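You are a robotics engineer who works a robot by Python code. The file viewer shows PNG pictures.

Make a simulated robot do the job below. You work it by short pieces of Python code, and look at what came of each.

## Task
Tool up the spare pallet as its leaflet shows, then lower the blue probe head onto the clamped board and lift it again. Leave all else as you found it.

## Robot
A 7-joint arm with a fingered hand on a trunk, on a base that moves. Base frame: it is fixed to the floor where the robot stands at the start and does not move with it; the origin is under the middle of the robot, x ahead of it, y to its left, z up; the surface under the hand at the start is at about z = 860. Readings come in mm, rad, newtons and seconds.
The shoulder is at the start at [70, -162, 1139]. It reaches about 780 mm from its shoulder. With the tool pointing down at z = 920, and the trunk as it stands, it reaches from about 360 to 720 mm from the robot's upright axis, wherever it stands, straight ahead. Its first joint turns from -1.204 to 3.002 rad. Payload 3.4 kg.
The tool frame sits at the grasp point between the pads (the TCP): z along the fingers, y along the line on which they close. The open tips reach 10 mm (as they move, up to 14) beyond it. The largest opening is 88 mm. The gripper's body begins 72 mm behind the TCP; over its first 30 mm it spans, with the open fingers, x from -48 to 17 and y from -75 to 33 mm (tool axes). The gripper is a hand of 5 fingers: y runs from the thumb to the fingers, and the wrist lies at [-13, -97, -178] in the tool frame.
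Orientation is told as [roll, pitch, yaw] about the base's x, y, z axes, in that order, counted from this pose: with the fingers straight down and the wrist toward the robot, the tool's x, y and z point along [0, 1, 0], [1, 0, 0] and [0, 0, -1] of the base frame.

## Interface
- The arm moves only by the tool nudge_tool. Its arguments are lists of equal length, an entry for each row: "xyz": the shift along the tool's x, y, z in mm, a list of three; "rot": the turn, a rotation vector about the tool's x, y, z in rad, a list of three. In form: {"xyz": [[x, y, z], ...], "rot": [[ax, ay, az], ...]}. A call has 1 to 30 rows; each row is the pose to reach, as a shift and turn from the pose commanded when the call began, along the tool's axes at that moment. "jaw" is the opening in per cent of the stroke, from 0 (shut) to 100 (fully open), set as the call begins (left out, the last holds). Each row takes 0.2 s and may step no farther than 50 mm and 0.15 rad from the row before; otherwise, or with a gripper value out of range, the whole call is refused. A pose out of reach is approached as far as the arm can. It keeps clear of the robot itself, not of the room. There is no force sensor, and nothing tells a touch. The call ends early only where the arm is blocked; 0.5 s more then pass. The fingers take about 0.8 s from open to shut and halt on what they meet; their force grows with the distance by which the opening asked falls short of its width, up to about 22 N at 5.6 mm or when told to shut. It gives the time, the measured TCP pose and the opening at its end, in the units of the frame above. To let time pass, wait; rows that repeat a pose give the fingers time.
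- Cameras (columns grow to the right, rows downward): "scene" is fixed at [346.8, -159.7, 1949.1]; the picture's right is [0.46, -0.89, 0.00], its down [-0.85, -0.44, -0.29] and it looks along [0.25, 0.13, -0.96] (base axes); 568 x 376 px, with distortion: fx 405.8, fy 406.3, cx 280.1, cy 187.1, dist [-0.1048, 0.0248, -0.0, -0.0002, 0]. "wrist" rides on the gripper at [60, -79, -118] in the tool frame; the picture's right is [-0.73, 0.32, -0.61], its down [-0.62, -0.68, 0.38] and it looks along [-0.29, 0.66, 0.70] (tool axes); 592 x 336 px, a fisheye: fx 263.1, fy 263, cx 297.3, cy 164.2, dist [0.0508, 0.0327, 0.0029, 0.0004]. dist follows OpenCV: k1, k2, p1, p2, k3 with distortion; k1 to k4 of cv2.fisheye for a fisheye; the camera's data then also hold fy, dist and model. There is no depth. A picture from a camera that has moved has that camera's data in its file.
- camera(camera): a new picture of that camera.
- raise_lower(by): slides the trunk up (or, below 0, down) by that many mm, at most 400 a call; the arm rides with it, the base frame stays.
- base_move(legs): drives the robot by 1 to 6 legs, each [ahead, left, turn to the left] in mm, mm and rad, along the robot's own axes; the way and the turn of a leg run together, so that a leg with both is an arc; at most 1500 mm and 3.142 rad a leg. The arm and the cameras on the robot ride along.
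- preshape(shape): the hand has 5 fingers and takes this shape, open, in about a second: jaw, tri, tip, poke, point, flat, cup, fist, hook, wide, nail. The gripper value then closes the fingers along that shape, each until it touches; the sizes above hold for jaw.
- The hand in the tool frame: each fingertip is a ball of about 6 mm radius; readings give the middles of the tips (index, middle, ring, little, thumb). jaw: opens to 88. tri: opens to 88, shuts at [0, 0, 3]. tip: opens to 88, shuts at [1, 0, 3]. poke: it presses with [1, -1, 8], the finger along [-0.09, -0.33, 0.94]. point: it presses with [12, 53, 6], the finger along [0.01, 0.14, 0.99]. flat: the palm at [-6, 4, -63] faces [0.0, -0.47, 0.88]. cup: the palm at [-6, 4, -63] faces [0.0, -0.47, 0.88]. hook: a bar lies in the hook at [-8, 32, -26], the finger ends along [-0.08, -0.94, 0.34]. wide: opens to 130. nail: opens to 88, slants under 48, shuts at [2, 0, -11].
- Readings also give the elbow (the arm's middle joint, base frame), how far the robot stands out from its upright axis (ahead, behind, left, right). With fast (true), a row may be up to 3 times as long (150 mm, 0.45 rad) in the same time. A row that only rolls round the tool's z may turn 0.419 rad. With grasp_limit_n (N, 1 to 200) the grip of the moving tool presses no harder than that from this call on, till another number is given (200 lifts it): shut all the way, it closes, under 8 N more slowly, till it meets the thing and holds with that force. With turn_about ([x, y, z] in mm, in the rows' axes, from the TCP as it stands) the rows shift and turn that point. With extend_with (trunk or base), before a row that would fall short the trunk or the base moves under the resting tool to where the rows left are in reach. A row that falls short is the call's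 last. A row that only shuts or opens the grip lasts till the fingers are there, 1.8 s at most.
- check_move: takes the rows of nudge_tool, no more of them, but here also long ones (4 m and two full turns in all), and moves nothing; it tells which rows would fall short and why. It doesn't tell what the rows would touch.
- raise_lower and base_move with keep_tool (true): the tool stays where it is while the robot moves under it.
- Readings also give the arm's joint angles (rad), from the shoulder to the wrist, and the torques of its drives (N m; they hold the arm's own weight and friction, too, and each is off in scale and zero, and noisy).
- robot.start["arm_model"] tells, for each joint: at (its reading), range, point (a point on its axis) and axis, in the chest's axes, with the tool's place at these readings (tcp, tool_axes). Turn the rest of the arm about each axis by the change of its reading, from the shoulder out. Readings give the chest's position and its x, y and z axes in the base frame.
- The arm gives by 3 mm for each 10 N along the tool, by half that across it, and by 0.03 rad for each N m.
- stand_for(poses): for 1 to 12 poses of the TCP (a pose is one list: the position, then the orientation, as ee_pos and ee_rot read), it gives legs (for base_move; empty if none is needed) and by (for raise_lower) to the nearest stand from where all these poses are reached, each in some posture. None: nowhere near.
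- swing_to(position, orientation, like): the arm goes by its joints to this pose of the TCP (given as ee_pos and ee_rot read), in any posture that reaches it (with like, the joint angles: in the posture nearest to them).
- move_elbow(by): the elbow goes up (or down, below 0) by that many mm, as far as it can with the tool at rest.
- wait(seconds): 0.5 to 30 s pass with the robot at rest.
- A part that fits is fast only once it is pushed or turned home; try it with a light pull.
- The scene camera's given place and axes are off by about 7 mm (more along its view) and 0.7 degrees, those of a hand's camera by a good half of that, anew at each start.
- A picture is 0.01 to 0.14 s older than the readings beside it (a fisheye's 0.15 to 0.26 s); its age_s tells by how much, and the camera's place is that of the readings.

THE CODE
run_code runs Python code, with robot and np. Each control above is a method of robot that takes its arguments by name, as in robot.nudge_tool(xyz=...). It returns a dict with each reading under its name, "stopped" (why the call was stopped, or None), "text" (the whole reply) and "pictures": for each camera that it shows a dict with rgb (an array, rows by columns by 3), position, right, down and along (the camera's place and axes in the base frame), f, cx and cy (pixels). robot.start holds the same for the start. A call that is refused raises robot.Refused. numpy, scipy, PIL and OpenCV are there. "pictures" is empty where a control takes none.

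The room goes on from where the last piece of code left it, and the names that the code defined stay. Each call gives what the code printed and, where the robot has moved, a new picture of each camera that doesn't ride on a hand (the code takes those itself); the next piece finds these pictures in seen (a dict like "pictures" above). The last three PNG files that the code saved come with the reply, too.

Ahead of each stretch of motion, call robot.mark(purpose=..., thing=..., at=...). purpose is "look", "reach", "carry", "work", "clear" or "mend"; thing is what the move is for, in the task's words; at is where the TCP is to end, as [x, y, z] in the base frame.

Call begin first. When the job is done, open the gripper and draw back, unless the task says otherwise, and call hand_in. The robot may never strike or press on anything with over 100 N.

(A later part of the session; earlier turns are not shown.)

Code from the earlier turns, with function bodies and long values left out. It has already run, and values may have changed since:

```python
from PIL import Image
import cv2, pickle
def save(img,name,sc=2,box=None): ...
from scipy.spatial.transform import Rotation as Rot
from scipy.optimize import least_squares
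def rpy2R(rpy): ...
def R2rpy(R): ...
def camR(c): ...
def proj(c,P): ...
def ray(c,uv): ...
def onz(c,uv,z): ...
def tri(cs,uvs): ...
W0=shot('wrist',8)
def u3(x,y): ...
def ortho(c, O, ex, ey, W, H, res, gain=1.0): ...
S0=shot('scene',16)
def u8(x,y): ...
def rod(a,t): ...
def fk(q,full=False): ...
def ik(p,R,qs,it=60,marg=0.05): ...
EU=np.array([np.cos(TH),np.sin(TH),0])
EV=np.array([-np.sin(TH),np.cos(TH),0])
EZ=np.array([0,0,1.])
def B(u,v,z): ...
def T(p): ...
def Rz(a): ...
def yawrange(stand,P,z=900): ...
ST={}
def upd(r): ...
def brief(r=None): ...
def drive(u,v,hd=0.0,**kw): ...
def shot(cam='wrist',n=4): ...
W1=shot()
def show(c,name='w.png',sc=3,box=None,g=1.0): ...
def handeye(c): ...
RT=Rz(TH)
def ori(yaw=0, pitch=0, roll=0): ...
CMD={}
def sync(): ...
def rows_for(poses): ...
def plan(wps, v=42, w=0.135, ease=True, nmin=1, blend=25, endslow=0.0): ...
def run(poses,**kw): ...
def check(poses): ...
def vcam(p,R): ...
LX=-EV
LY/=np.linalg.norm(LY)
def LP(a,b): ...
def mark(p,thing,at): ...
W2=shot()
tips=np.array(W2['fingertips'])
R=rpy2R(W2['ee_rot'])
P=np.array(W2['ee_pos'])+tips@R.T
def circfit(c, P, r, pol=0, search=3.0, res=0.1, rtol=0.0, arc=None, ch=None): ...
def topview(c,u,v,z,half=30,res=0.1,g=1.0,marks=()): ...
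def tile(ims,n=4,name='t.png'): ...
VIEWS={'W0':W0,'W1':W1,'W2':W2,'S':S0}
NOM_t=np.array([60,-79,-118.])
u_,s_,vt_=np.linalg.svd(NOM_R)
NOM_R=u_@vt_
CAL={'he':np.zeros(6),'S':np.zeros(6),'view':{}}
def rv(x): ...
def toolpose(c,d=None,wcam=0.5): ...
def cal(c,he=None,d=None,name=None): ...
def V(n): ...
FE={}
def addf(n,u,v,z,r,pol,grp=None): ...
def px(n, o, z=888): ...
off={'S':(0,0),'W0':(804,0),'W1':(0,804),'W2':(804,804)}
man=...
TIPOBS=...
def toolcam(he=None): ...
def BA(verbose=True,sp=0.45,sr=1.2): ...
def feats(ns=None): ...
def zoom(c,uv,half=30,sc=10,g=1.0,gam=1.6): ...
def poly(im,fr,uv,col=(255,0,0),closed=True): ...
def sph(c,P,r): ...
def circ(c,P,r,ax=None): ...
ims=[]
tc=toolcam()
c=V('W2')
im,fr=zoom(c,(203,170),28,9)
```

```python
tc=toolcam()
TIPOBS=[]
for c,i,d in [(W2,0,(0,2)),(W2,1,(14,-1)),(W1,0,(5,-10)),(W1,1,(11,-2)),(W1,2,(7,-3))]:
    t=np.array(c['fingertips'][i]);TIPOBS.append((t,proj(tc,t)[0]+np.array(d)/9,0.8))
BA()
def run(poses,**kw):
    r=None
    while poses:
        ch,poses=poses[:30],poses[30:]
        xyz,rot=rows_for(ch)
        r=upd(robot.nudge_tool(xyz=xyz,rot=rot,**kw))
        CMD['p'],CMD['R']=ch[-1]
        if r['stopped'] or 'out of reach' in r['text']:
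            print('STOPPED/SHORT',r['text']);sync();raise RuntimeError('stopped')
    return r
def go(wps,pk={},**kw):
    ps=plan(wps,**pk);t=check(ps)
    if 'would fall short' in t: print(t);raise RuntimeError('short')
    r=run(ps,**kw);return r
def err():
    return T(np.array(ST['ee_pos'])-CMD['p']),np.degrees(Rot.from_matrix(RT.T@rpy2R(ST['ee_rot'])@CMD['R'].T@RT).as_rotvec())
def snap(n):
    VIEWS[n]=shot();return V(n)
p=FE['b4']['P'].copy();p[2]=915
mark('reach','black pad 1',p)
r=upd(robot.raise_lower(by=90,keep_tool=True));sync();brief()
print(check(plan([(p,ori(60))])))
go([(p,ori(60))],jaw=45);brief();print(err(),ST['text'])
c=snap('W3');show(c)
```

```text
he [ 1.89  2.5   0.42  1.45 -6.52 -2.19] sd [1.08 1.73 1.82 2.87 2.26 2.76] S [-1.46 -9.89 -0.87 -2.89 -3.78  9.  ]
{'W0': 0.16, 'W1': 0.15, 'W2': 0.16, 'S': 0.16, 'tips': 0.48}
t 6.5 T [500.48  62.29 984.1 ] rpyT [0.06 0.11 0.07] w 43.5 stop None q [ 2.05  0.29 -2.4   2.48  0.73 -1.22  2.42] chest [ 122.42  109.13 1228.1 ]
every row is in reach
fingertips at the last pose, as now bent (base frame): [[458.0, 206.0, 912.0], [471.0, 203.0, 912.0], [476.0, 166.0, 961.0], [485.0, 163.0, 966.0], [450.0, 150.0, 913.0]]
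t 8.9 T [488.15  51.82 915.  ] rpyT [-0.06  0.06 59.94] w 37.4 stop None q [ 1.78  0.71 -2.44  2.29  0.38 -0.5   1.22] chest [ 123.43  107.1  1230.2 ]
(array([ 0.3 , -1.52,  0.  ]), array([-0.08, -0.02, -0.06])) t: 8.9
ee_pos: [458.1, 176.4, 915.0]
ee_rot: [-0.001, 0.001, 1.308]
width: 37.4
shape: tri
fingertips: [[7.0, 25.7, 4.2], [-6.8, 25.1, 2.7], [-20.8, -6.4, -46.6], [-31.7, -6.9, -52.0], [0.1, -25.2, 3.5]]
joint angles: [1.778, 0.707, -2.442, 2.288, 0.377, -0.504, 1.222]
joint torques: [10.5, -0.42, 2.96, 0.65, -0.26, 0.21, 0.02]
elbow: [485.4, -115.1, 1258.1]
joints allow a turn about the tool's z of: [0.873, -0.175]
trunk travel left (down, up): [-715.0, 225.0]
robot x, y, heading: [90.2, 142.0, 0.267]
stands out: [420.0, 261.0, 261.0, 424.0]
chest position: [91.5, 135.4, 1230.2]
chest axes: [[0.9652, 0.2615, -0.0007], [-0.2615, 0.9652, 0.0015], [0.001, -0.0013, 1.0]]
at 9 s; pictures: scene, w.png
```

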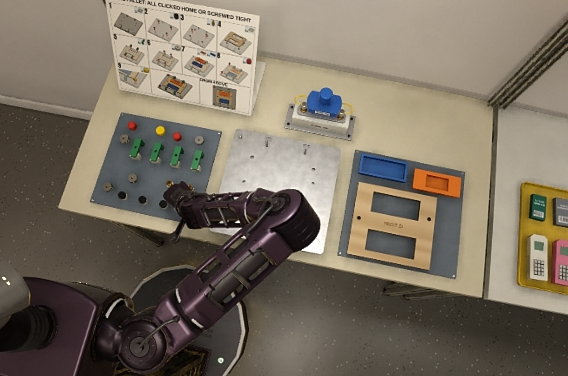

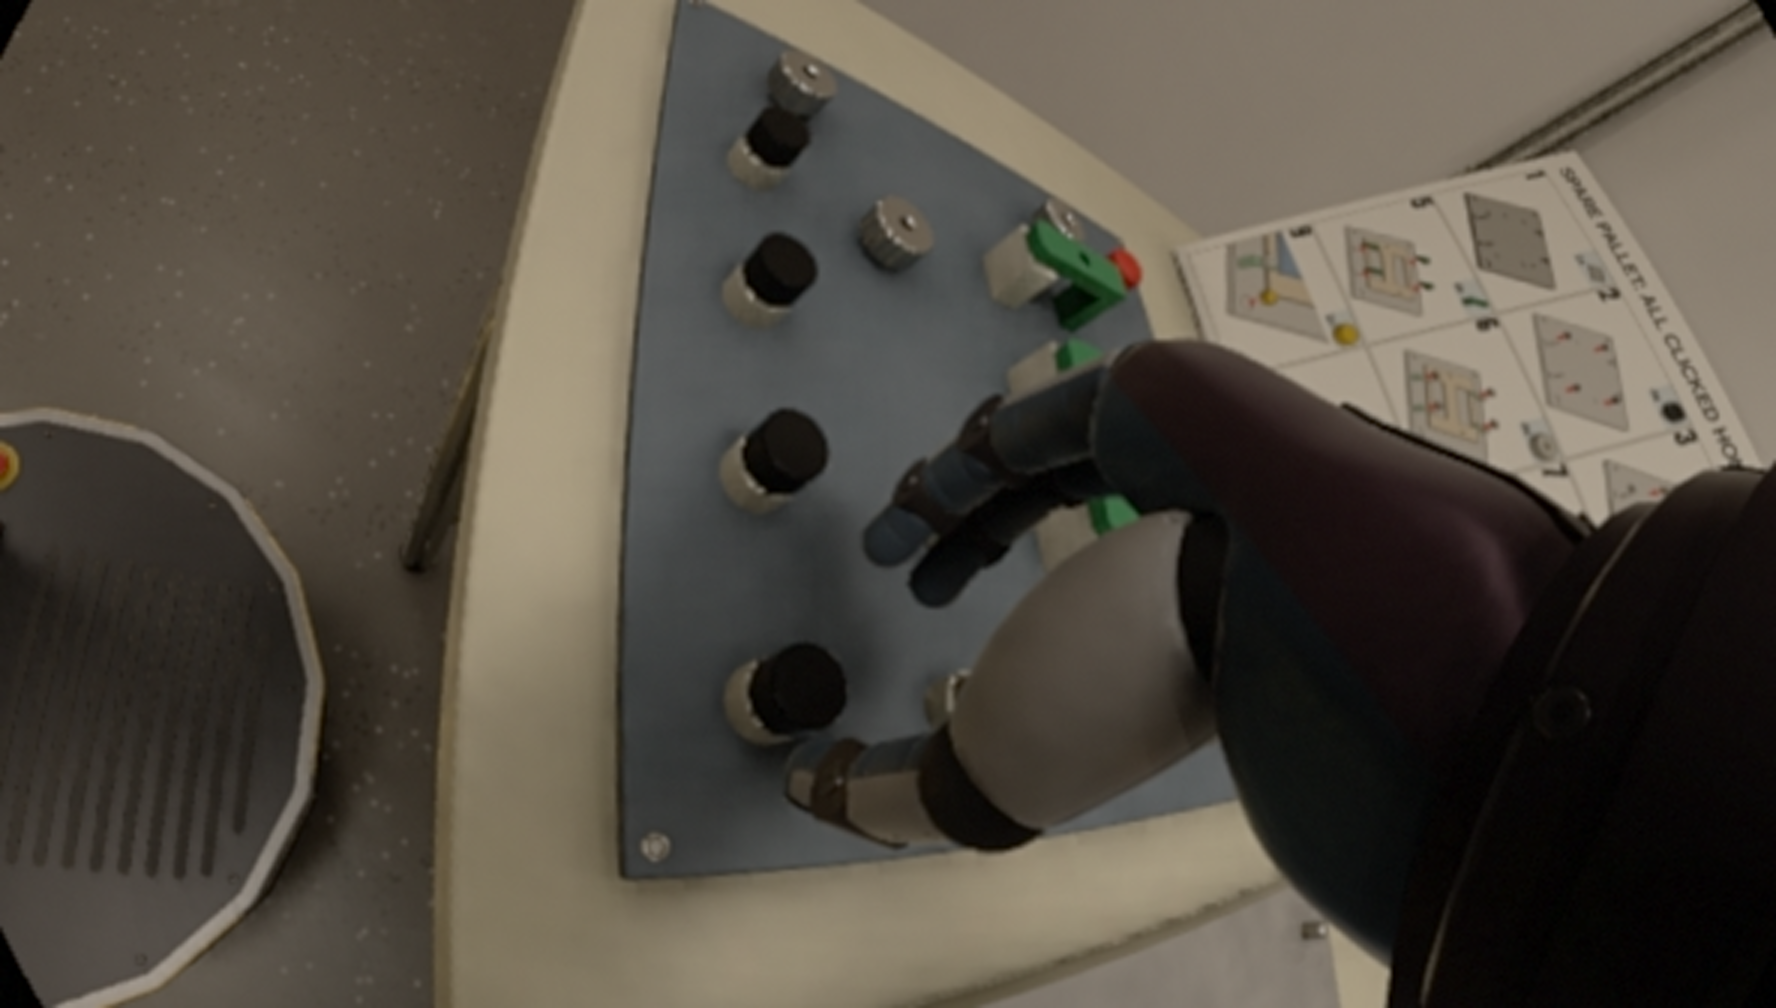

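```python
def fararc(c,P,half=100):
    d=T(P-c['position']);a=np.degrees(np.arctan2(d[1],d[0]));return (a-half,a+half)
def observe(vn,ns,search=2.5,sig=0.3,rtol=0,draw=True,name='t.png'):
    c=V(vn);ims=[]
    for n in ns:
        f=FE[n];arc=fararc(c,f['P']) if f.get('far') else None
        P,r,s=circfit(c,f['P'],f['r'],f['pol'],search,arc=arc,rtol=rtol,ch=f.get('ch'))
        f['obs'][vn]=(proj(c,P)[0],sig)
        print(vn,n,'d',T(P-f['P'])[:2],'r',round(r,2),'s',round(s,2))
        if draw:
            t=T(P);h=max(12,f['r']*1.7);ims.append(topview(c,t[0],t[1],t[2],h,h/130,1.15,[(t[0],t[1],r)]))
    return ims
for n in ['b1','b2','b3','b4']: FE[n]['far']=True;FE[n]['r']=10
ims=observe('W3',['b1','b2','b3','b4','s3','n2','n3','g1'],rtol=1,search=4)
ims+=observe('W2',['b1','b2','b3','b4','s3','n2','n3','n1','n4','g1','g2','g3','g4','hNL'],rtol=1)
tile(ims,6)
```

```text
W3 b1 d [-0.95 -3.64] r 9.64 s 1.16
W3 b2 d [-0.55 -2.24] r 9.67 s 1.74
W3 b3 d [ 0.07 -1.57] r 9.63 s 1.89
W3 b4 d [ 0.8  -1.16] r 9.79 s 1.52
W3 s3 d [ 0.81 -1.93] r 3.13 s 1.5
W3 n2 d [-3.07 -7.48] r 11.77 s 0.88
W3 n3 d [-2.81 -4.42] r 12.56 s 0.93
W3 g1 d [-3.35 -3.59] r 2.73 s 1.55
W2 b1 d [-0.01  0.43] r 9.85 s 2.13
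W2 b2 d [-0.04  0.39] r 9.89 s 1.94
W2 b3 d [0.01 0.22] r 9.95 s 1.4
W2 b4 d [0.13 0.1 ] r 9.89 s 1.87
W2 s3 d [-0.59  0.96] r 2.14 s 1.71
W2 n2 d [-0.37 -0.24] r 12.68 s 0.79
W2 n3 d [-0.36  0.06] r 12.58 s 0.96
W2 n1 d [-0.45 -0.39] r 12.85 s 1.15
W2 n4 d [-0.49  0.34] r 12.84 s 1.16
W2 g1 d [-0.02  0.2 ] r 3.08 s 1.95
W2 g2 d [-0.11  0.31] r 3.02 s 1.97
W2 g3 d [-0.31  0.2 ] r 2.89 s 1.93
W2 g4 d [-0.21  0.03] r 2.56 s 1.89
W2 hNL d [-0.47 -0.12] r 4.47 s 1.98
at 9 s; pictures: t.png
```

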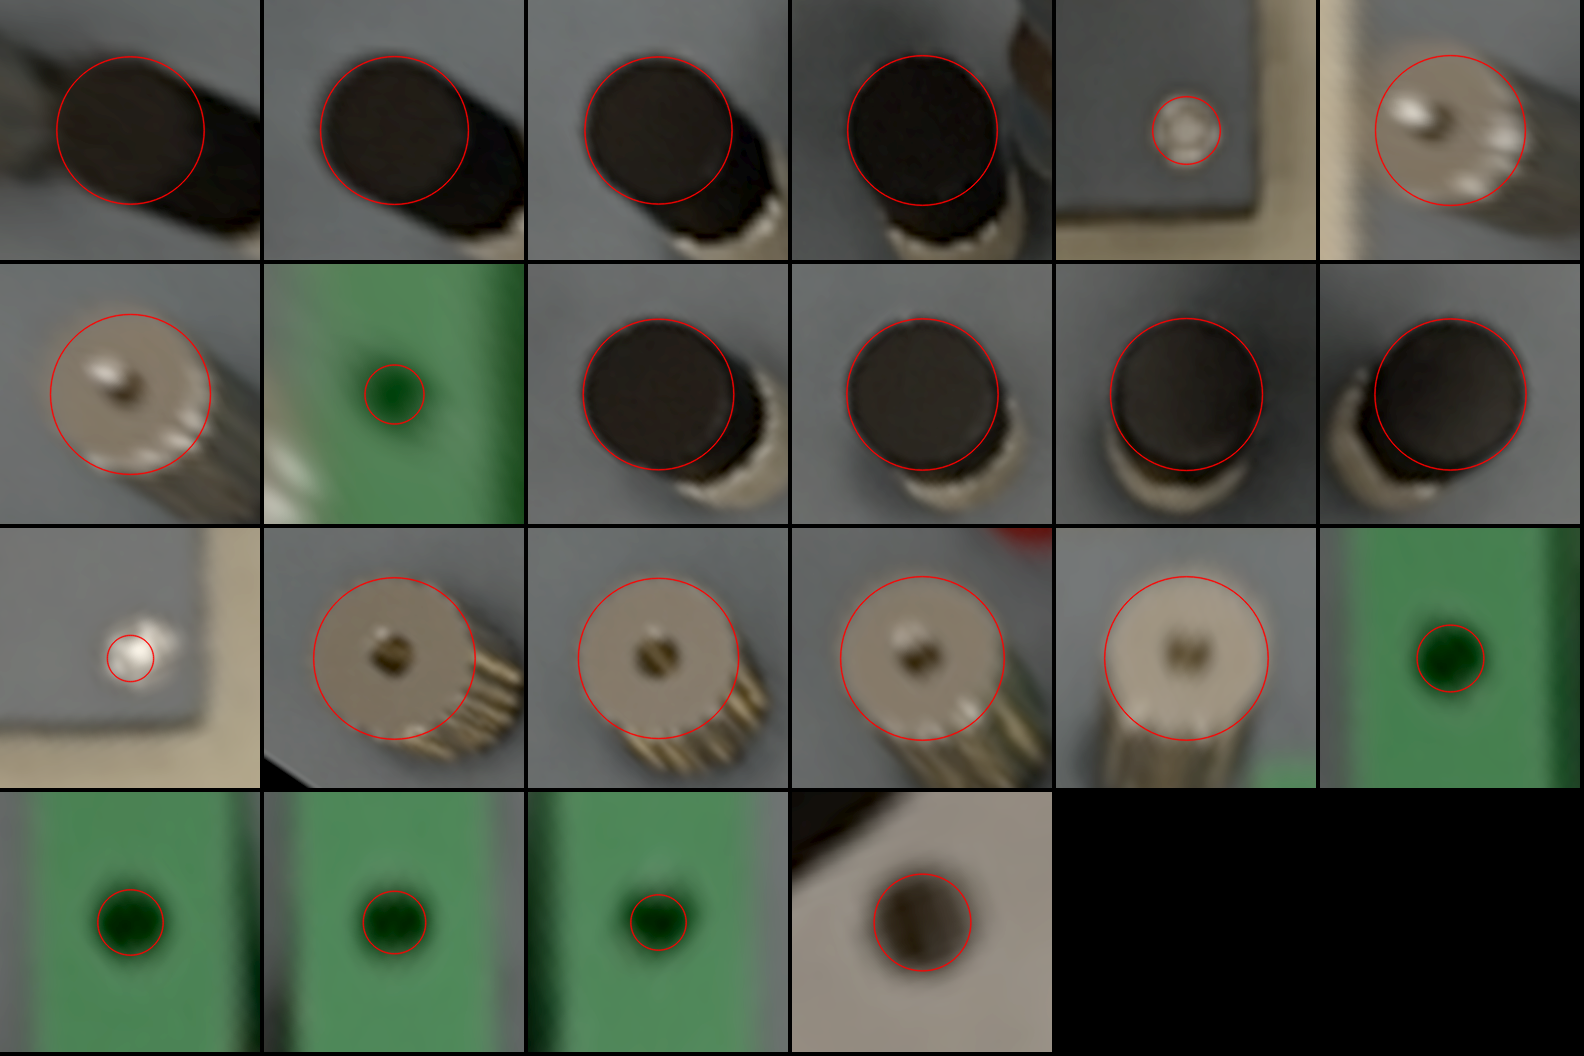

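```python
for n in['n2','n3']: FE[n]['obs'].pop('W3')
FE['s3']['obs']['W2']=(px('W2',np.array((1560,1570))-off['W2']),0.5)
for n in ['b1','b2','b3','b4']: FE[n]['r']=9.9
for n in ['n1','n2','n3','n4']: FE[n]['r']=12.7
for n in ['g1','g2','g3','g4']: FE[n]['r']=3.0
BA(2)
import io,contextlib
with contextlib.redirect_stdout(io.StringIO()):
    observe('W3',['b1','b2','b3','b4'],sig=0.2,draw=False);observe('W2',['b1','b2','b3','b4'],sig=0.2,draw=False)
    observe('W1',['b1','b2','b3','n1','n2','n3','n4','g1','g2'],sig=0.25,draw=False);observe('W0',['b3','b4','g1','g2','g3','g4','hFL','pL','hFR','pR','hNR'],sig=0.25,draw=False)
BA(2);feats()
tile([ortho(V(n),LP(-10,-10),LX,LY,440,320,0.6,1.5 if n!='S' else 1) for n in ['S','W1','W2','W3']],2)
```

```text
he [ 1.51  2.7   1.71 -3.03 -6.85 -2.27] sd [0.6  0.67 0.63 1.97 1.95 2.72] S [ -2.32 -10.45   0.55  -3.62  -6.11   9.72]
{'W0': 0.18, 'W1': 0.15, 'W2': 0.13, 'W3': 0.16, 'S': 0.17, 'tips': 0.45}
W0 [-0.02  0.16  0.17  0.45  0.11  0.19]
W1 [-0.27 -0.61  0.41 -0.65  0.31  1.36]
W2 [ 0.38  0.42 -0.82 -0.57  0.22  0.11]
W3 [-0.06  0.    0.07  1.2   0.07 -1.7 ]
tips [[0.7695833597274486, -0.5203930701755723], [-0.6495510575453523, -0.05771022334559461], [0.1777647387772845, 0.6956279908779948], [-0.4036581583812904, -0.08050915089555133], [0.1636077917872285, 0.10320762510579584]]
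he [ 1.    2.9   2.03 -3.81 -5.12 -2.9 ] sd [0.55 0.64 0.61 1.82 1.78 2.64] S [ -2.57 -10.86   0.87  -3.26  -6.51   9.65]
{'W0': 0.12, 'W1': 0.13, 'W2': 0.13, 'W3': 0.11, 'S': 0.17, 'tips': 0.43}
W0 [-0.06 -0.01 -0.    0.3   0.25  0.37]
W1 [-0.34 -0.55  0.43 -0.64  0.13  1.22]
W2 [ 0.37  0.62 -0.88 -0.6   0.33  0.24]
W3 [ 0.04  0.    0.25  1.43  0.25 -2.16]
tips [[0.6683049806603094, -0.5620700661135345], [-0.6877150618340693, -0.061624098697080854], [0.1200301959868284, 0.6223152030281653], [-0.40369425018371885, -0.12191138531636625], [0.2285209781527442, 0.08127954201262355]]
g1 [627.38 236.39 897.09] r 3.0 sd [0.96 0.84 0.95]
g2 [628.53 176.23 897.08] r 3.0 sd [0.89 0.69 0.95]
g3 [629.6  115.94 897.08] r 3.0 sd [0.85 0.61 0.95]
g4 [630.45  55.72 897.09] r 3.0 sd [0.82 0.56 0.95]
n1 [651.79 287.95 878.9 ] r 12.7 sd [1.1  1.04 1.05]
n2 [502.04 286.   878.88] r 12.7 sd [0.87 0.96 1.05]
n3 [542.73 223.46 878.89] r 12.7 sd [0.81 0.76 1.05]
n4 [694.89  70.67 878.9 ] r 12.7 sd [0.99 0.69 1.05]
b1 [486.98 234.17 885.58] r 9.9 sd [0.76 0.77 0.87]
b2 [487.98 173.98 885.58] r 9.9 sd [0.67 0.62 0.87]
b3 [488.93 113.47 885.62] r 9.9 sd [0.61 0.5  0.87]
b4 [489.96  53.02 885.64] r 9.9 sd [0.58 0.42 0.87]
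r1 [695.89 278.81 881.77] r 10 sd [1.3  1.21 1.29]
r2 [691.65 137.16 881.76] r 10 sd [1.15 0.81 1.29]
y [699.38 191.74 878.25] r 12.5 sd [1.28 1.01 1.45]
s1 [729.72 326.27 864.97] r 3 sd [1.44 1.46 1.19]
s2 [733.01  24.63 864.96] r 3 sd [1.26 0.83 1.18]
s3 [462.08  19.38 864.97] r 3 sd [0.64 0.45 1.18]
hFL [678.06 -90.7  875.03] r 4 sd [1.33 0.77 1.35]
pL [602.76 -85.96 875.03] r 3.5 sd [1.08 0.64 1.35]
hFR [ 680.79 -266.9   875.04] r 4 sd [1.55 1.   1.35]
pR [ 640.68 -273.64  875.03] r 3.5 sd [1.44 0.98 1.35]
hNR [ 530.99 -269.79  875.03] r 4 sd [1.19 0.92 1.35]
hNL [527.2  -93.7  875.03] r 4 sd [0.96 0.71 1.34]
at 9 s; pictures: t.png
```

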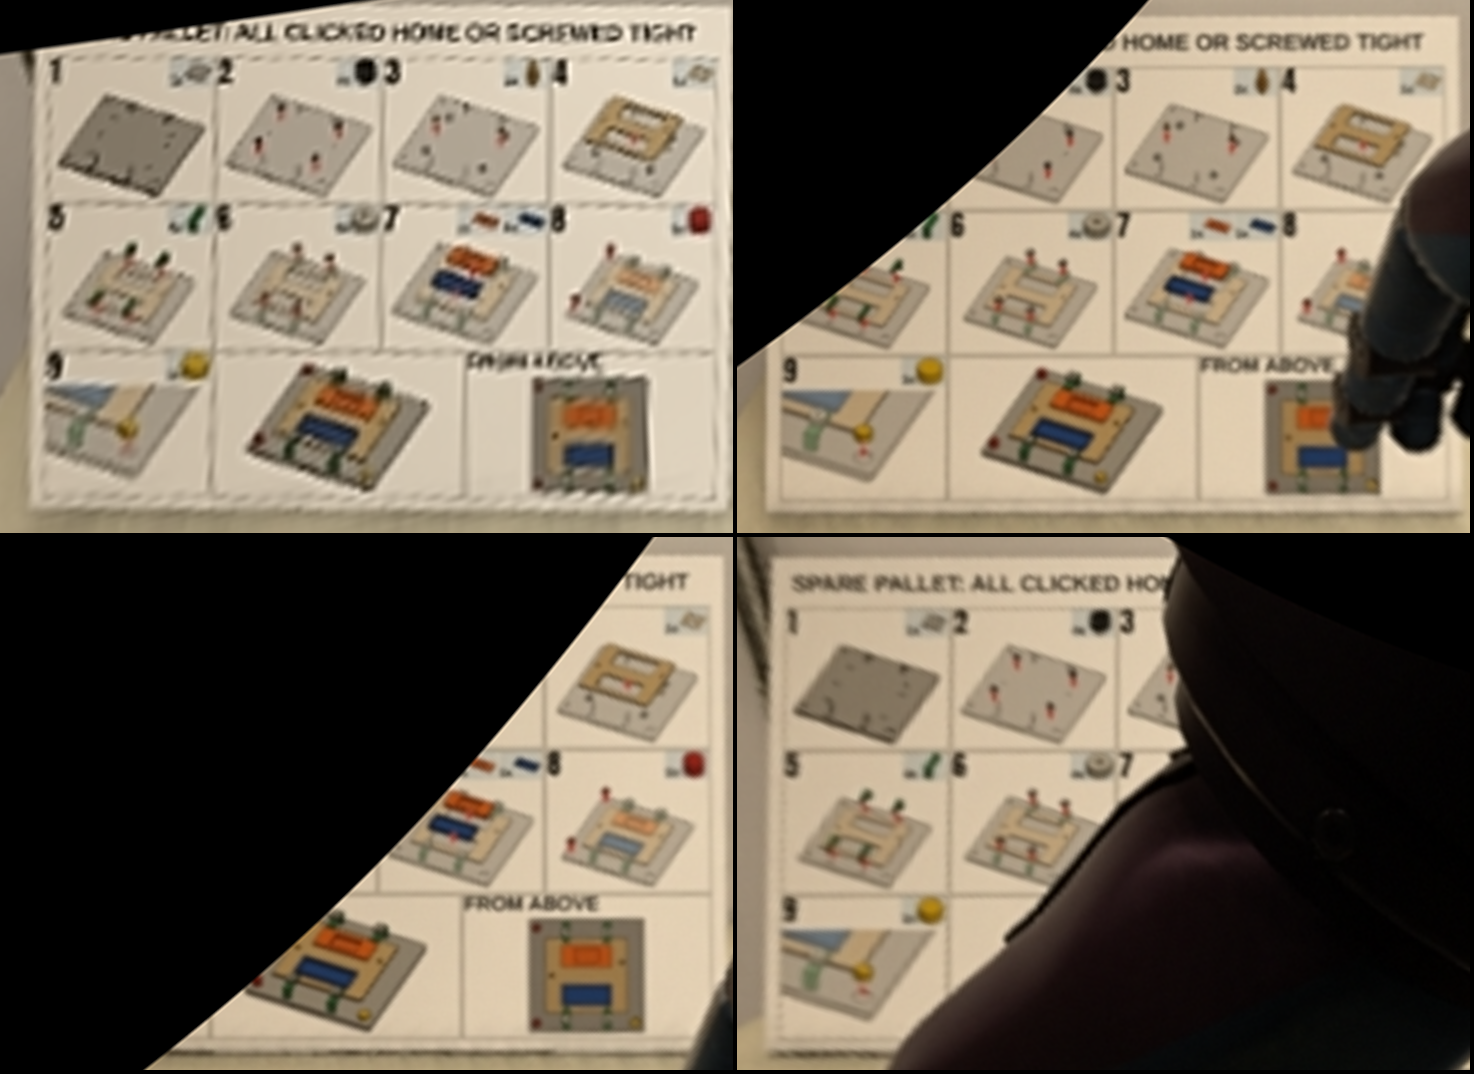

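```python
c=V('W3');print(T(c['tp']),T(CMD['p']))
bias=c['tp']-CMD['p']
g=FE['b4']['P']+[0,0,0.8]
go([(g-bias*0.7,ori(60))],pk=dict(v=15))
brief();print(ST['fingertips'])
r=run([(CMD['p'],CMD['R'])],jaw=0);brief();print(ST['text'])
c=snap('G1');print(T(c['tp']),T(FE['b4']['P']))
def gripview(c,extra=(),half=40,sc=9,ctr=(0,0,5),tips=True):
    tc=toolcam();im,fr=zoom(c,proj(tc,ctr)[0],half,sc,1.15,1.9)
    if tips:
        for i in(0,1,4): poly(im,fr,sph(tc,np.array(c['fingertips'][i]),5),(0,255,0))
    for P,r_ in extra: poly(im,fr,circ(c,P,r_))
    return im
tile([gripview(c,[(FE['b4']['P'],9.9),(FE['b4']['P']-[0,0,8],9.9)])],1)
```

```text
[487.62  52.51 915.17] [487.85  53.35 915.  ]
t 10.1 T [490.7   53.62 886.2 ] rpyT [ 0.    0.06 59.66] w 37.4 stop None q [ 1.61  0.75 -2.32  2.22  0.43 -0.53  1.07] chest [ 123.79  107.32 1227.8 ]
[[7.0, 25.7, 4.2], [-6.8, 25.1, 2.7], [-20.8, -6.4, -46.6], [-31.7, -6.9, -52.0], [0.1, -25.2, 3.5]]
t 11.6 T [490.28  54.77 886.2 ] rpyT [-0.06  0.   59.89] w 11.4 stop None q [ 1.61  0.75 -2.32  2.22  0.42 -0.53  1.07] chest [ 123.99  107.68 1228.  ]
t: 11.6
ee_pos: [459.4, 179.8, 886.2]
ee_rot: [-0.001, 0.0, 1.307]
width: 11.4
shape: tri
fingertips: [[7.9, 9.1, 3.5], [-6.7, 8.4, 3.7], [-20.5, -5.8, -47.0], [-31.7, -6.9, -52.0], [-0.4, -16.7, 1.4]]
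joint angles: [1.607, 0.75, -2.32, 2.22, 0.424, -0.534, 1.068]
joint torques: [9.68, 0.35, 2.94, 1.38, -0.26, 0.19, 0.0]
elbow: [480.1, -127.2, 1219.3]
joints allow a turn about the tool's z of: [0.873, -0.349]
trunk travel left (down, up): [-715.0, 225.0]
robot x, y, heading: [90.2, 142.0, 0.267]
stands out: [424.0, 261.0, 261.0, 433.0]
chest position: [91.9, 136.1, 1228.0]
chest axes: [[0.9652, 0.2615, -0.0008], [-0.2615, 0.9652, 0.0015], [0.0012, -0.0013, 1.0]]
[490.29  54.67 886.86] [489.96  53.02 885.64]
at 12 s; pictures: scene, t.png
```

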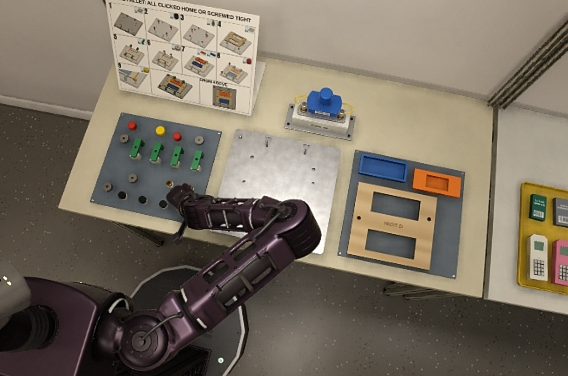

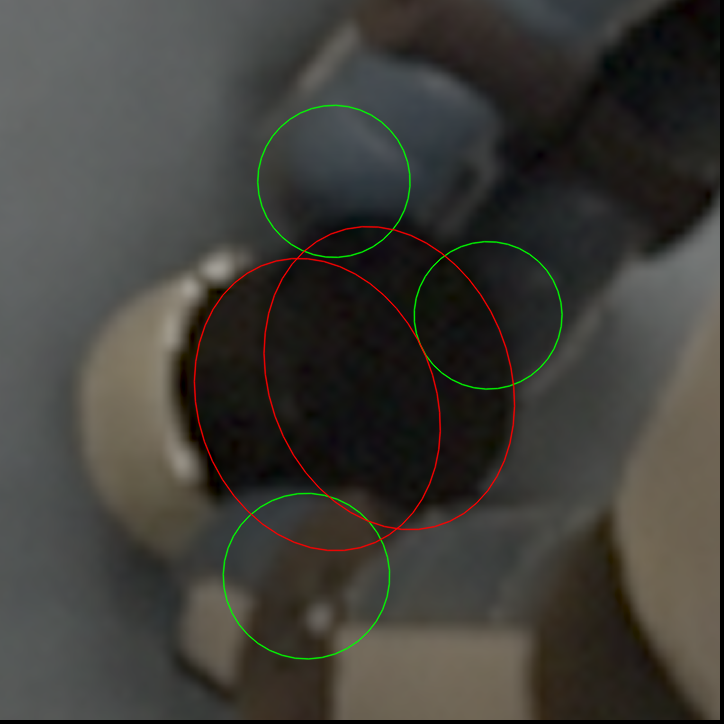

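```python
mark('carry','black pad 1',FE['hFR']['P']+[0,0,9])
go([(CMD['p']+[0,0,30],CMD['R'])],pk=dict(v=14));brief();print(ST['fingertips'],err())
c=snap('G2');tile([gripview(c,ctr=(0,0,10),tips=False),gripview(c,ctr=(0,0,10))],2)
```

```text
t 12.9 T [490.22  53.75 916.4 ] rpyT [-0.06  0.   59.89] w 6.8 stop None q [ 1.66  0.8  -2.26  2.28  0.58 -0.57  0.94] chest [ 123.2   107.79 1229.4 ]
[[11.8, 10.5, 4.4], [-8.4, 3.7, 0.4], [-20.5, -5.2, -53.6], [-31.4, -5.5, -58.7], [-0.6, -11.8, 0.9]] (array([0.1 , 0.15, 0.08]), array([-0.03, -0.05, -0.11]))
at 13 s; pictures: scene, t.png
```

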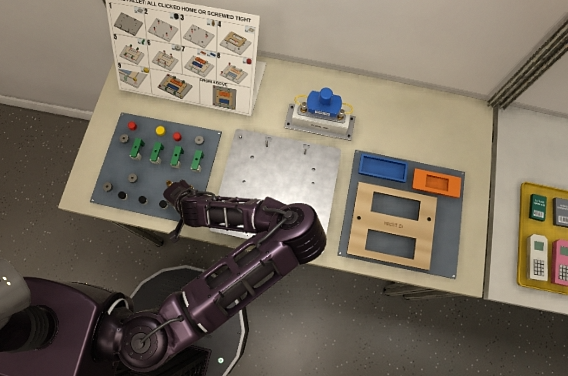

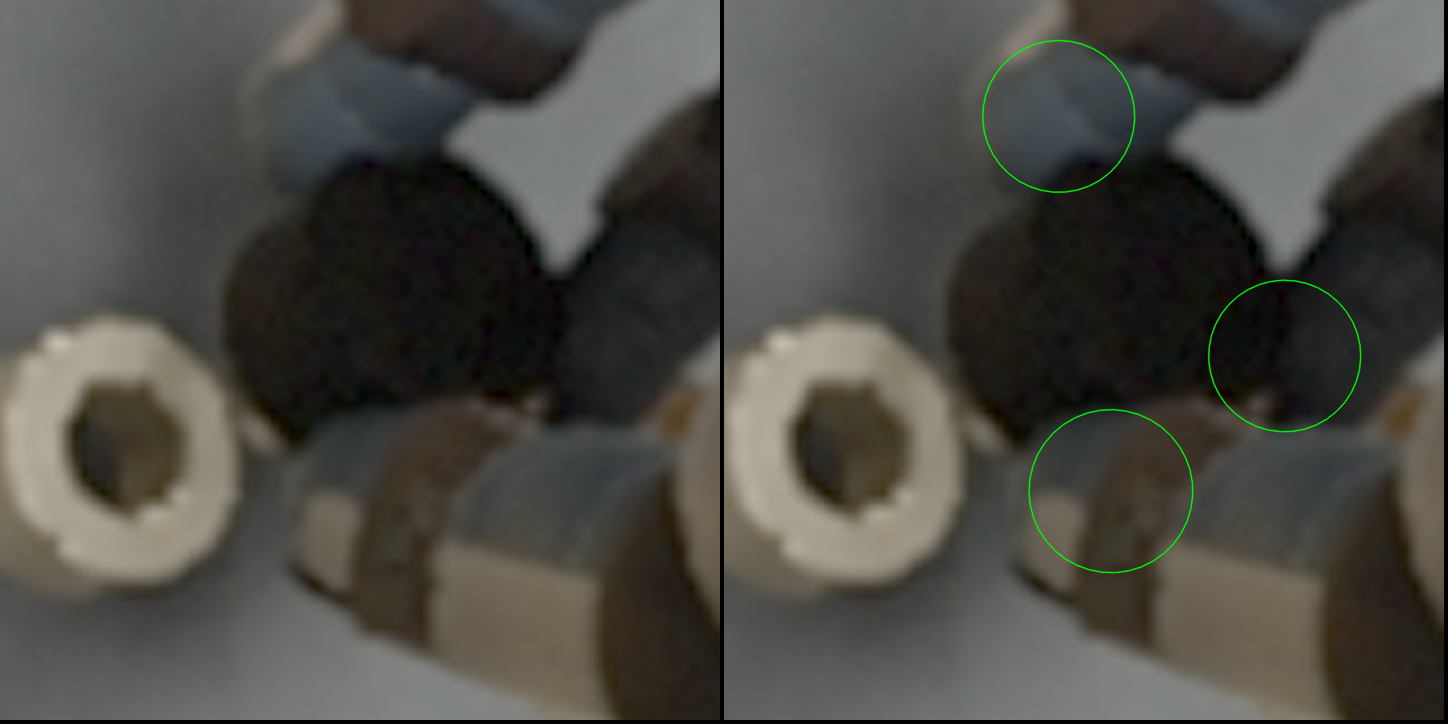

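```python
VIEWS['G2']=shot(n=24);c=V('G2');tc=toolcam()
def dark(c,ctr=(0,0,8),half=32,sc=12,lo=5,hi=60,gam=0.8):
    uv=proj(toolcam(),ctr)[0];x0=int(round(uv[0]))-half;y0=int(round(uv[1]))-half
    M=np.array([[1/sc,0,x0],[0,1/sc,y0]])
    im=cv2.warpAffine(c['rgbf'],M,(2*half*sc,2*half*sc),flags=cv2.INTER_CUBIC|cv2.WARP_INVERSE_MAP)
    return np.ascontiguousarray((np.clip((im-lo)/(hi-lo),0,1)**gam*255).astype(np.uint8)),(x0,y0,sc)
print(c['rgbf'][205:225:3,270:300:3].mean(2))
tile([dark(c,lo=0,hi=35)[0],dark(V('G1'),lo=0,hi=35)[0]],2);show(c)
```

```text
[[14.85 14.06  7.39  1.81  1.99  1.38  1.39  1.39  1.72  1.22]
 [13.97  5.43  3.89  1.43  1.86  1.38  1.61  1.28  1.18  1.29]
 [ 5.4   3.97  3.69  2.    1.68  1.99  1.68  1.51  1.12  1.24]
 [ 4.58  4.07  2.65  2.35  2.14  1.94  1.53  1.22  0.94  1.07]
 [ 3.43  3.24  2.79  1.72  1.83  1.94  1.47  1.4   1.42  1.15]
 [ 2.88  2.74  2.04  2.    2.04  1.67  1.11  1.21  1.53  0.79]
 [ 2.61  2.67  1.79  1.43  1.83  2.5   1.43  1.25  1.31  0.96]]
at 13 s; pictures: t.png, w.png
```

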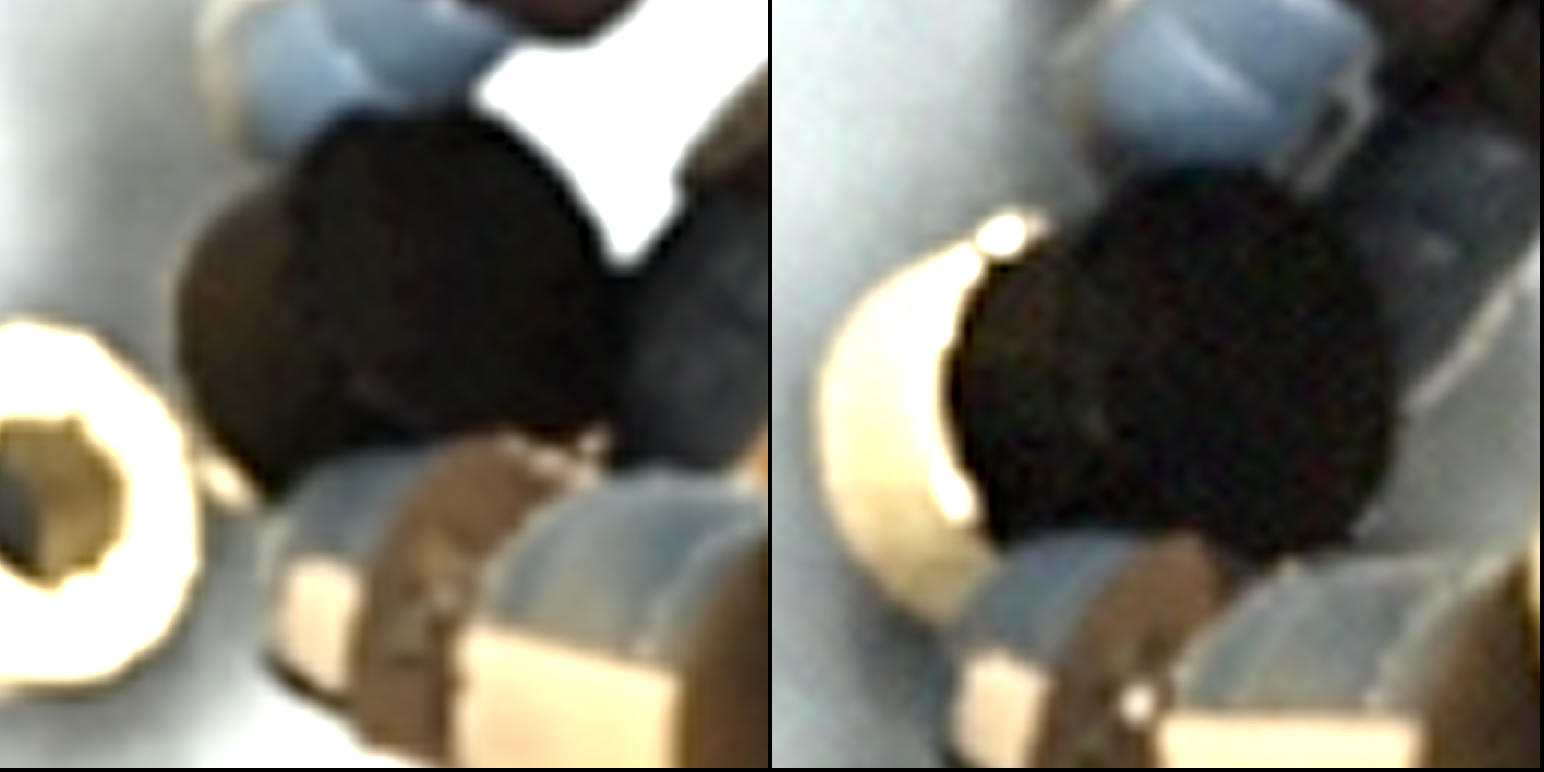

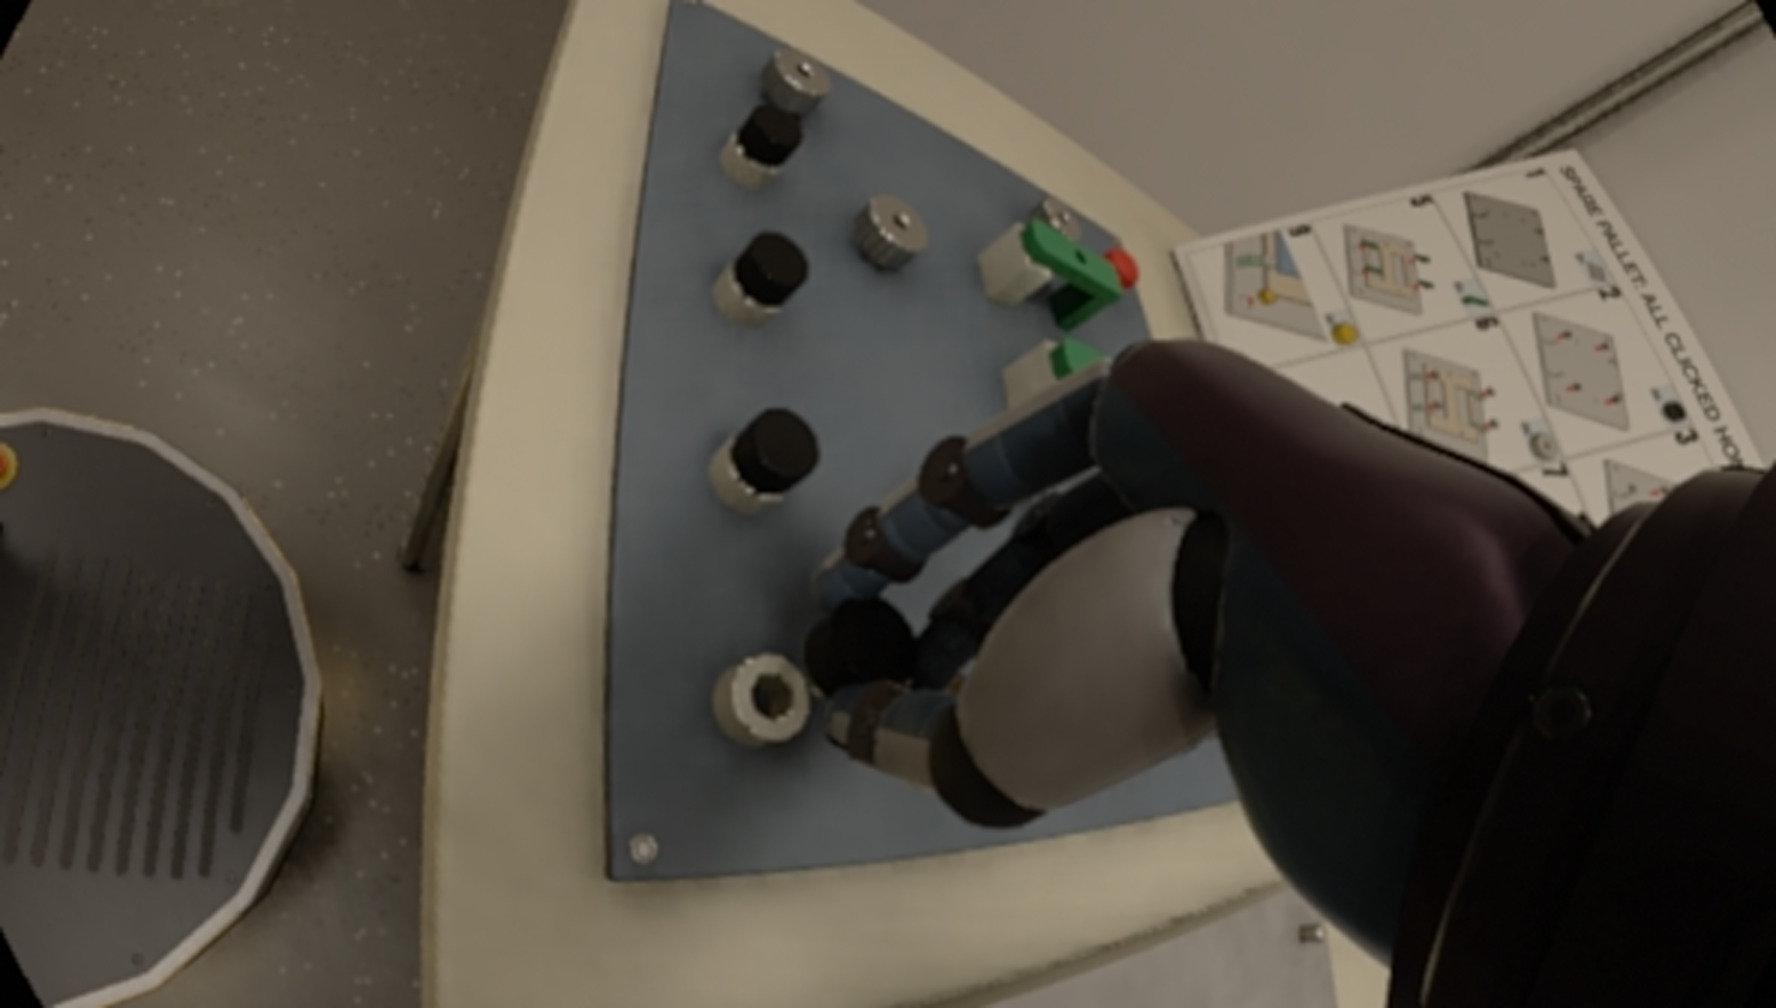

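```python
c=V('G2')
best=[]
for z in np.arange(873,880,0.5):
    P0=FE['b4']['P'].copy();P0[2]=z
    P,r_,s=circfit(c,P0,10,-1,1.5,rtol=1,arc=fararc(c,P0,110));best.append((np.linalg.norm(P-P0),z,r_))
print(sorted(best)[:3])
im,fr=dark(c,lo=0,hi=35)
def fr2uv(fr,pts): return np.array(pts,float)/fr[2]+fr[:2]
top=fr2uv(fr,[(470,110),(520,135),(570,190),(605,255),(290,165),(320,125),(293,220),(310,300),(360,385)])
bot=fr2uv(fr,[(270,180),(215,215),(182,280),(182,350),(205,420),(240,470),(275,500)])
def axes_(a):
    z=np.array([np.tan(a[0]),np.tan(a[1]),1.]);z/=np.linalg.norm(z);x=np.cross([0,1,0],z);x/=np.linalg.norm(x);return x,np.cross(z,x),z
def cdist(cam,C,ax,r,uv):
    t=np.linspace(0,2*np.pi,720)[:,None];q=proj(cam,C+r*(np.cos(t)*ax[0]+np.sin(t)*ax[1]))
    d=np.linalg.norm(uv[:,None]-q[None],axis=2);i=d.argmin(1);ctr=q.mean(0)
    return d.min(1)*np.sign(np.linalg.norm(uv-ctr,axis=1)-np.linalg.norm(q[i]-ctr,axis=1))
tips=np.array(c['fingertips'])[[0,1,4]]
for h in (8,9,10):
    def res(x):
        ax=axes_(x[3:5]);d=tips-x[:3];rad=np.linalg.norm(d-np.outer(d@ax[2],ax[2]),axis=1)
        return np.r_[cdist(tc,x[:3],ax,9.9,top)/0.4,cdist(tc,x[:3]+h*ax[2],ax,9.9,bot)/0.3,(rad-13.8)/1.0]
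    r=least_squares(res,[2,1,0,0,-0.2],diff_step=None,x_scale=[1,1,1,.05,.05]);x=r.x;print(h,x[:3],np.degrees(x[3:]),r.cost,r.fun[-3:])
    if h==9: xs=x
ax=axes_(xs[3:5])
poly(im,fr,circ(tc,xs[:3],9.9,ax[:2]));poly(im,fr,circ(tc,xs[:3]+9*ax[2],9.9,ax[:2]))
for L in(8,10,12): poly(im,fr,circ(tc,xs[:3]+(9+L)*ax[2],4,ax[:2]),(0,255,0))
tile([im],1)
```

```text
[(np.float64(0.6017378720207806), np.float64(876.0), np.float64(10.175065530388805)), (np.float64(0.6258474449494693), np.float64(876.5), np.float64(10.17466112874406)), (np.float64(0.6494391414583723), np.float64(877.0), np.float64(10.087128541974774))]
8 [ 4.93 -2.01 -5.63] [ -2.9  -11.52] 31.1342475163042 [ 2.19  0.94 -4.06]
9 [ 3.94 -0.19 -3.5 ] [ -3.87 -11.49] 9.430464759724371 [ 0.78 -0.85 -2.53]
10 [ 2.77  1.8  -0.96] [ -4.64 -10.41] 7.810977968924129 [-0.49 -2.55 -0.41]
at 13 s; pictures: t.png
```

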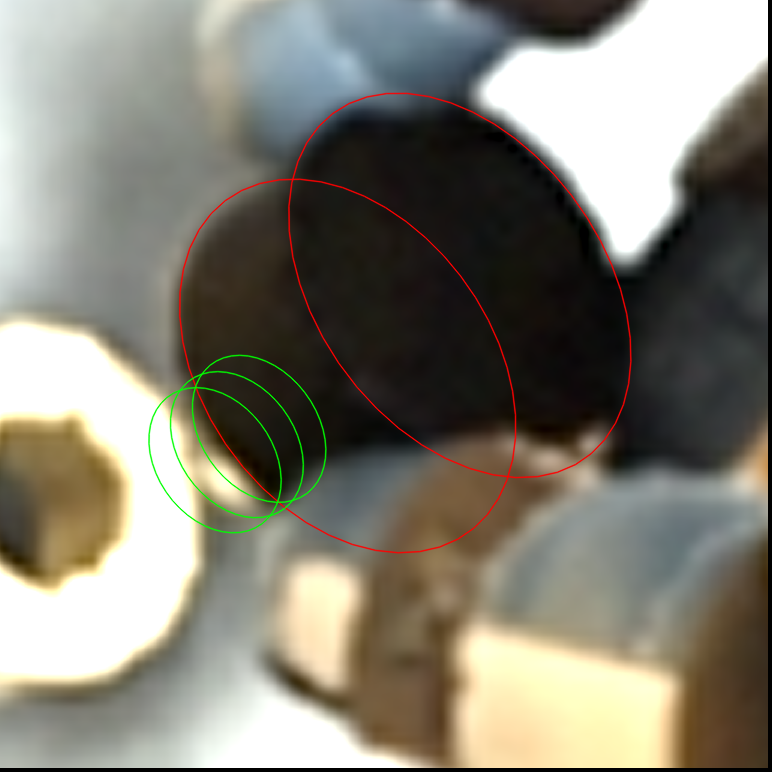

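```python
c=V('W0')
def height(c,Pb,uv):
    zs=np.arange(0,80,0.1);q=proj(c,Pb+zs[:,None]*EZ);d=np.linalg.norm(q-uv,axis=1);return zs[d.argmin()],d.min()
for n,b,t in [('sNL',(580,663),(603,648)),('sNR',(787,738),(819,728)),('sFL',(706,298),(731,268)),('sFR',(853,384),(883,358))]:
    Pb=onz(c,u3(*b),875)[0];print(n,T(Pb),height(c,Pb,u3(*t)))
def align(Rn,a):
    # tool orientation near Rn that makes tool-frame axis a point straight down
    a=np.array(a,float);a/=np.linalg.norm(a);w=Rn@a;k=np.cross(w,-EZ);s=np.linalg.norm(k)
    return Rn if s<1e-9 else rod(k/s,np.arcsin(s))@Rn
a=np.array([-0.06,-0.17,1]);tipT=np.array([2.0,-2.8,16.4])
Rg=align(ori(60),a)
H=FE['hNL']['P'];ph=H+[0,0,12]-Rg@tipT
print(T(ph))
mark('carry','black pad 1',H+[0,0,10])
go([(CMD['p']+B(8,-35,8),CMD['R']),(ph+[0,0,18]+B(-4,16,0),Rg),(ph,Rg)],pk=dict(v=32),grasp_limit_n=10)
brief();print(ST['fingertips'],err())
VIEWS['H1']=shot(n=16);c=V('H1');show(c)
im,fr=dark(c,ctr=(0,0,14),half=36,sc=11,lo=0,hi=110,gam=0.6);poly(im,fr,circ(c,H,4.5));tile([im,dark(c,ctr=(0,0,14),half=36,sc=11,lo=0,hi=30)[0]],2)
```

```text
sNL [ 486.88 -127.78  875.  ] (np.float64(32.1), np.float64(0.4778370582771501))
sNR [ 487.88 -238.44  875.  ] (np.float64(30.0), np.float64(0.28018922911817484))
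sFL [ 722.85 -123.49  875.  ] (np.float64(31.8), np.float64(0.20307142752907667))
sFR [ 724.22 -234.97  875.  ] (np.float64(33.300000000000004), np.float64(0.31533952723571124))
[529.79 -95.16 903.53]
t 14.9 T [530.42 -95.64 903.7 ] rpyT [ 3.44 -9.68 59.6 ] w 8.7 stop None q [ 1.5   1.27 -2.12  1.93  2.18 -0.34 -1.02] chest [ 122.24  107.32 1231.1 ]
[[7.4, 5.4, 3.2], [-8.0, 3.7, 2.2], [-20.7, -3.8, -53.5], [-31.3, -4.9, -58.1], [-0.1, -14.9, 1.5]] (array([ 0.63, -0.48,  0.17]), array([ 0.05, -0.02, -0.11]))
at 15 s; pictures: scene, w.png, t.png
```

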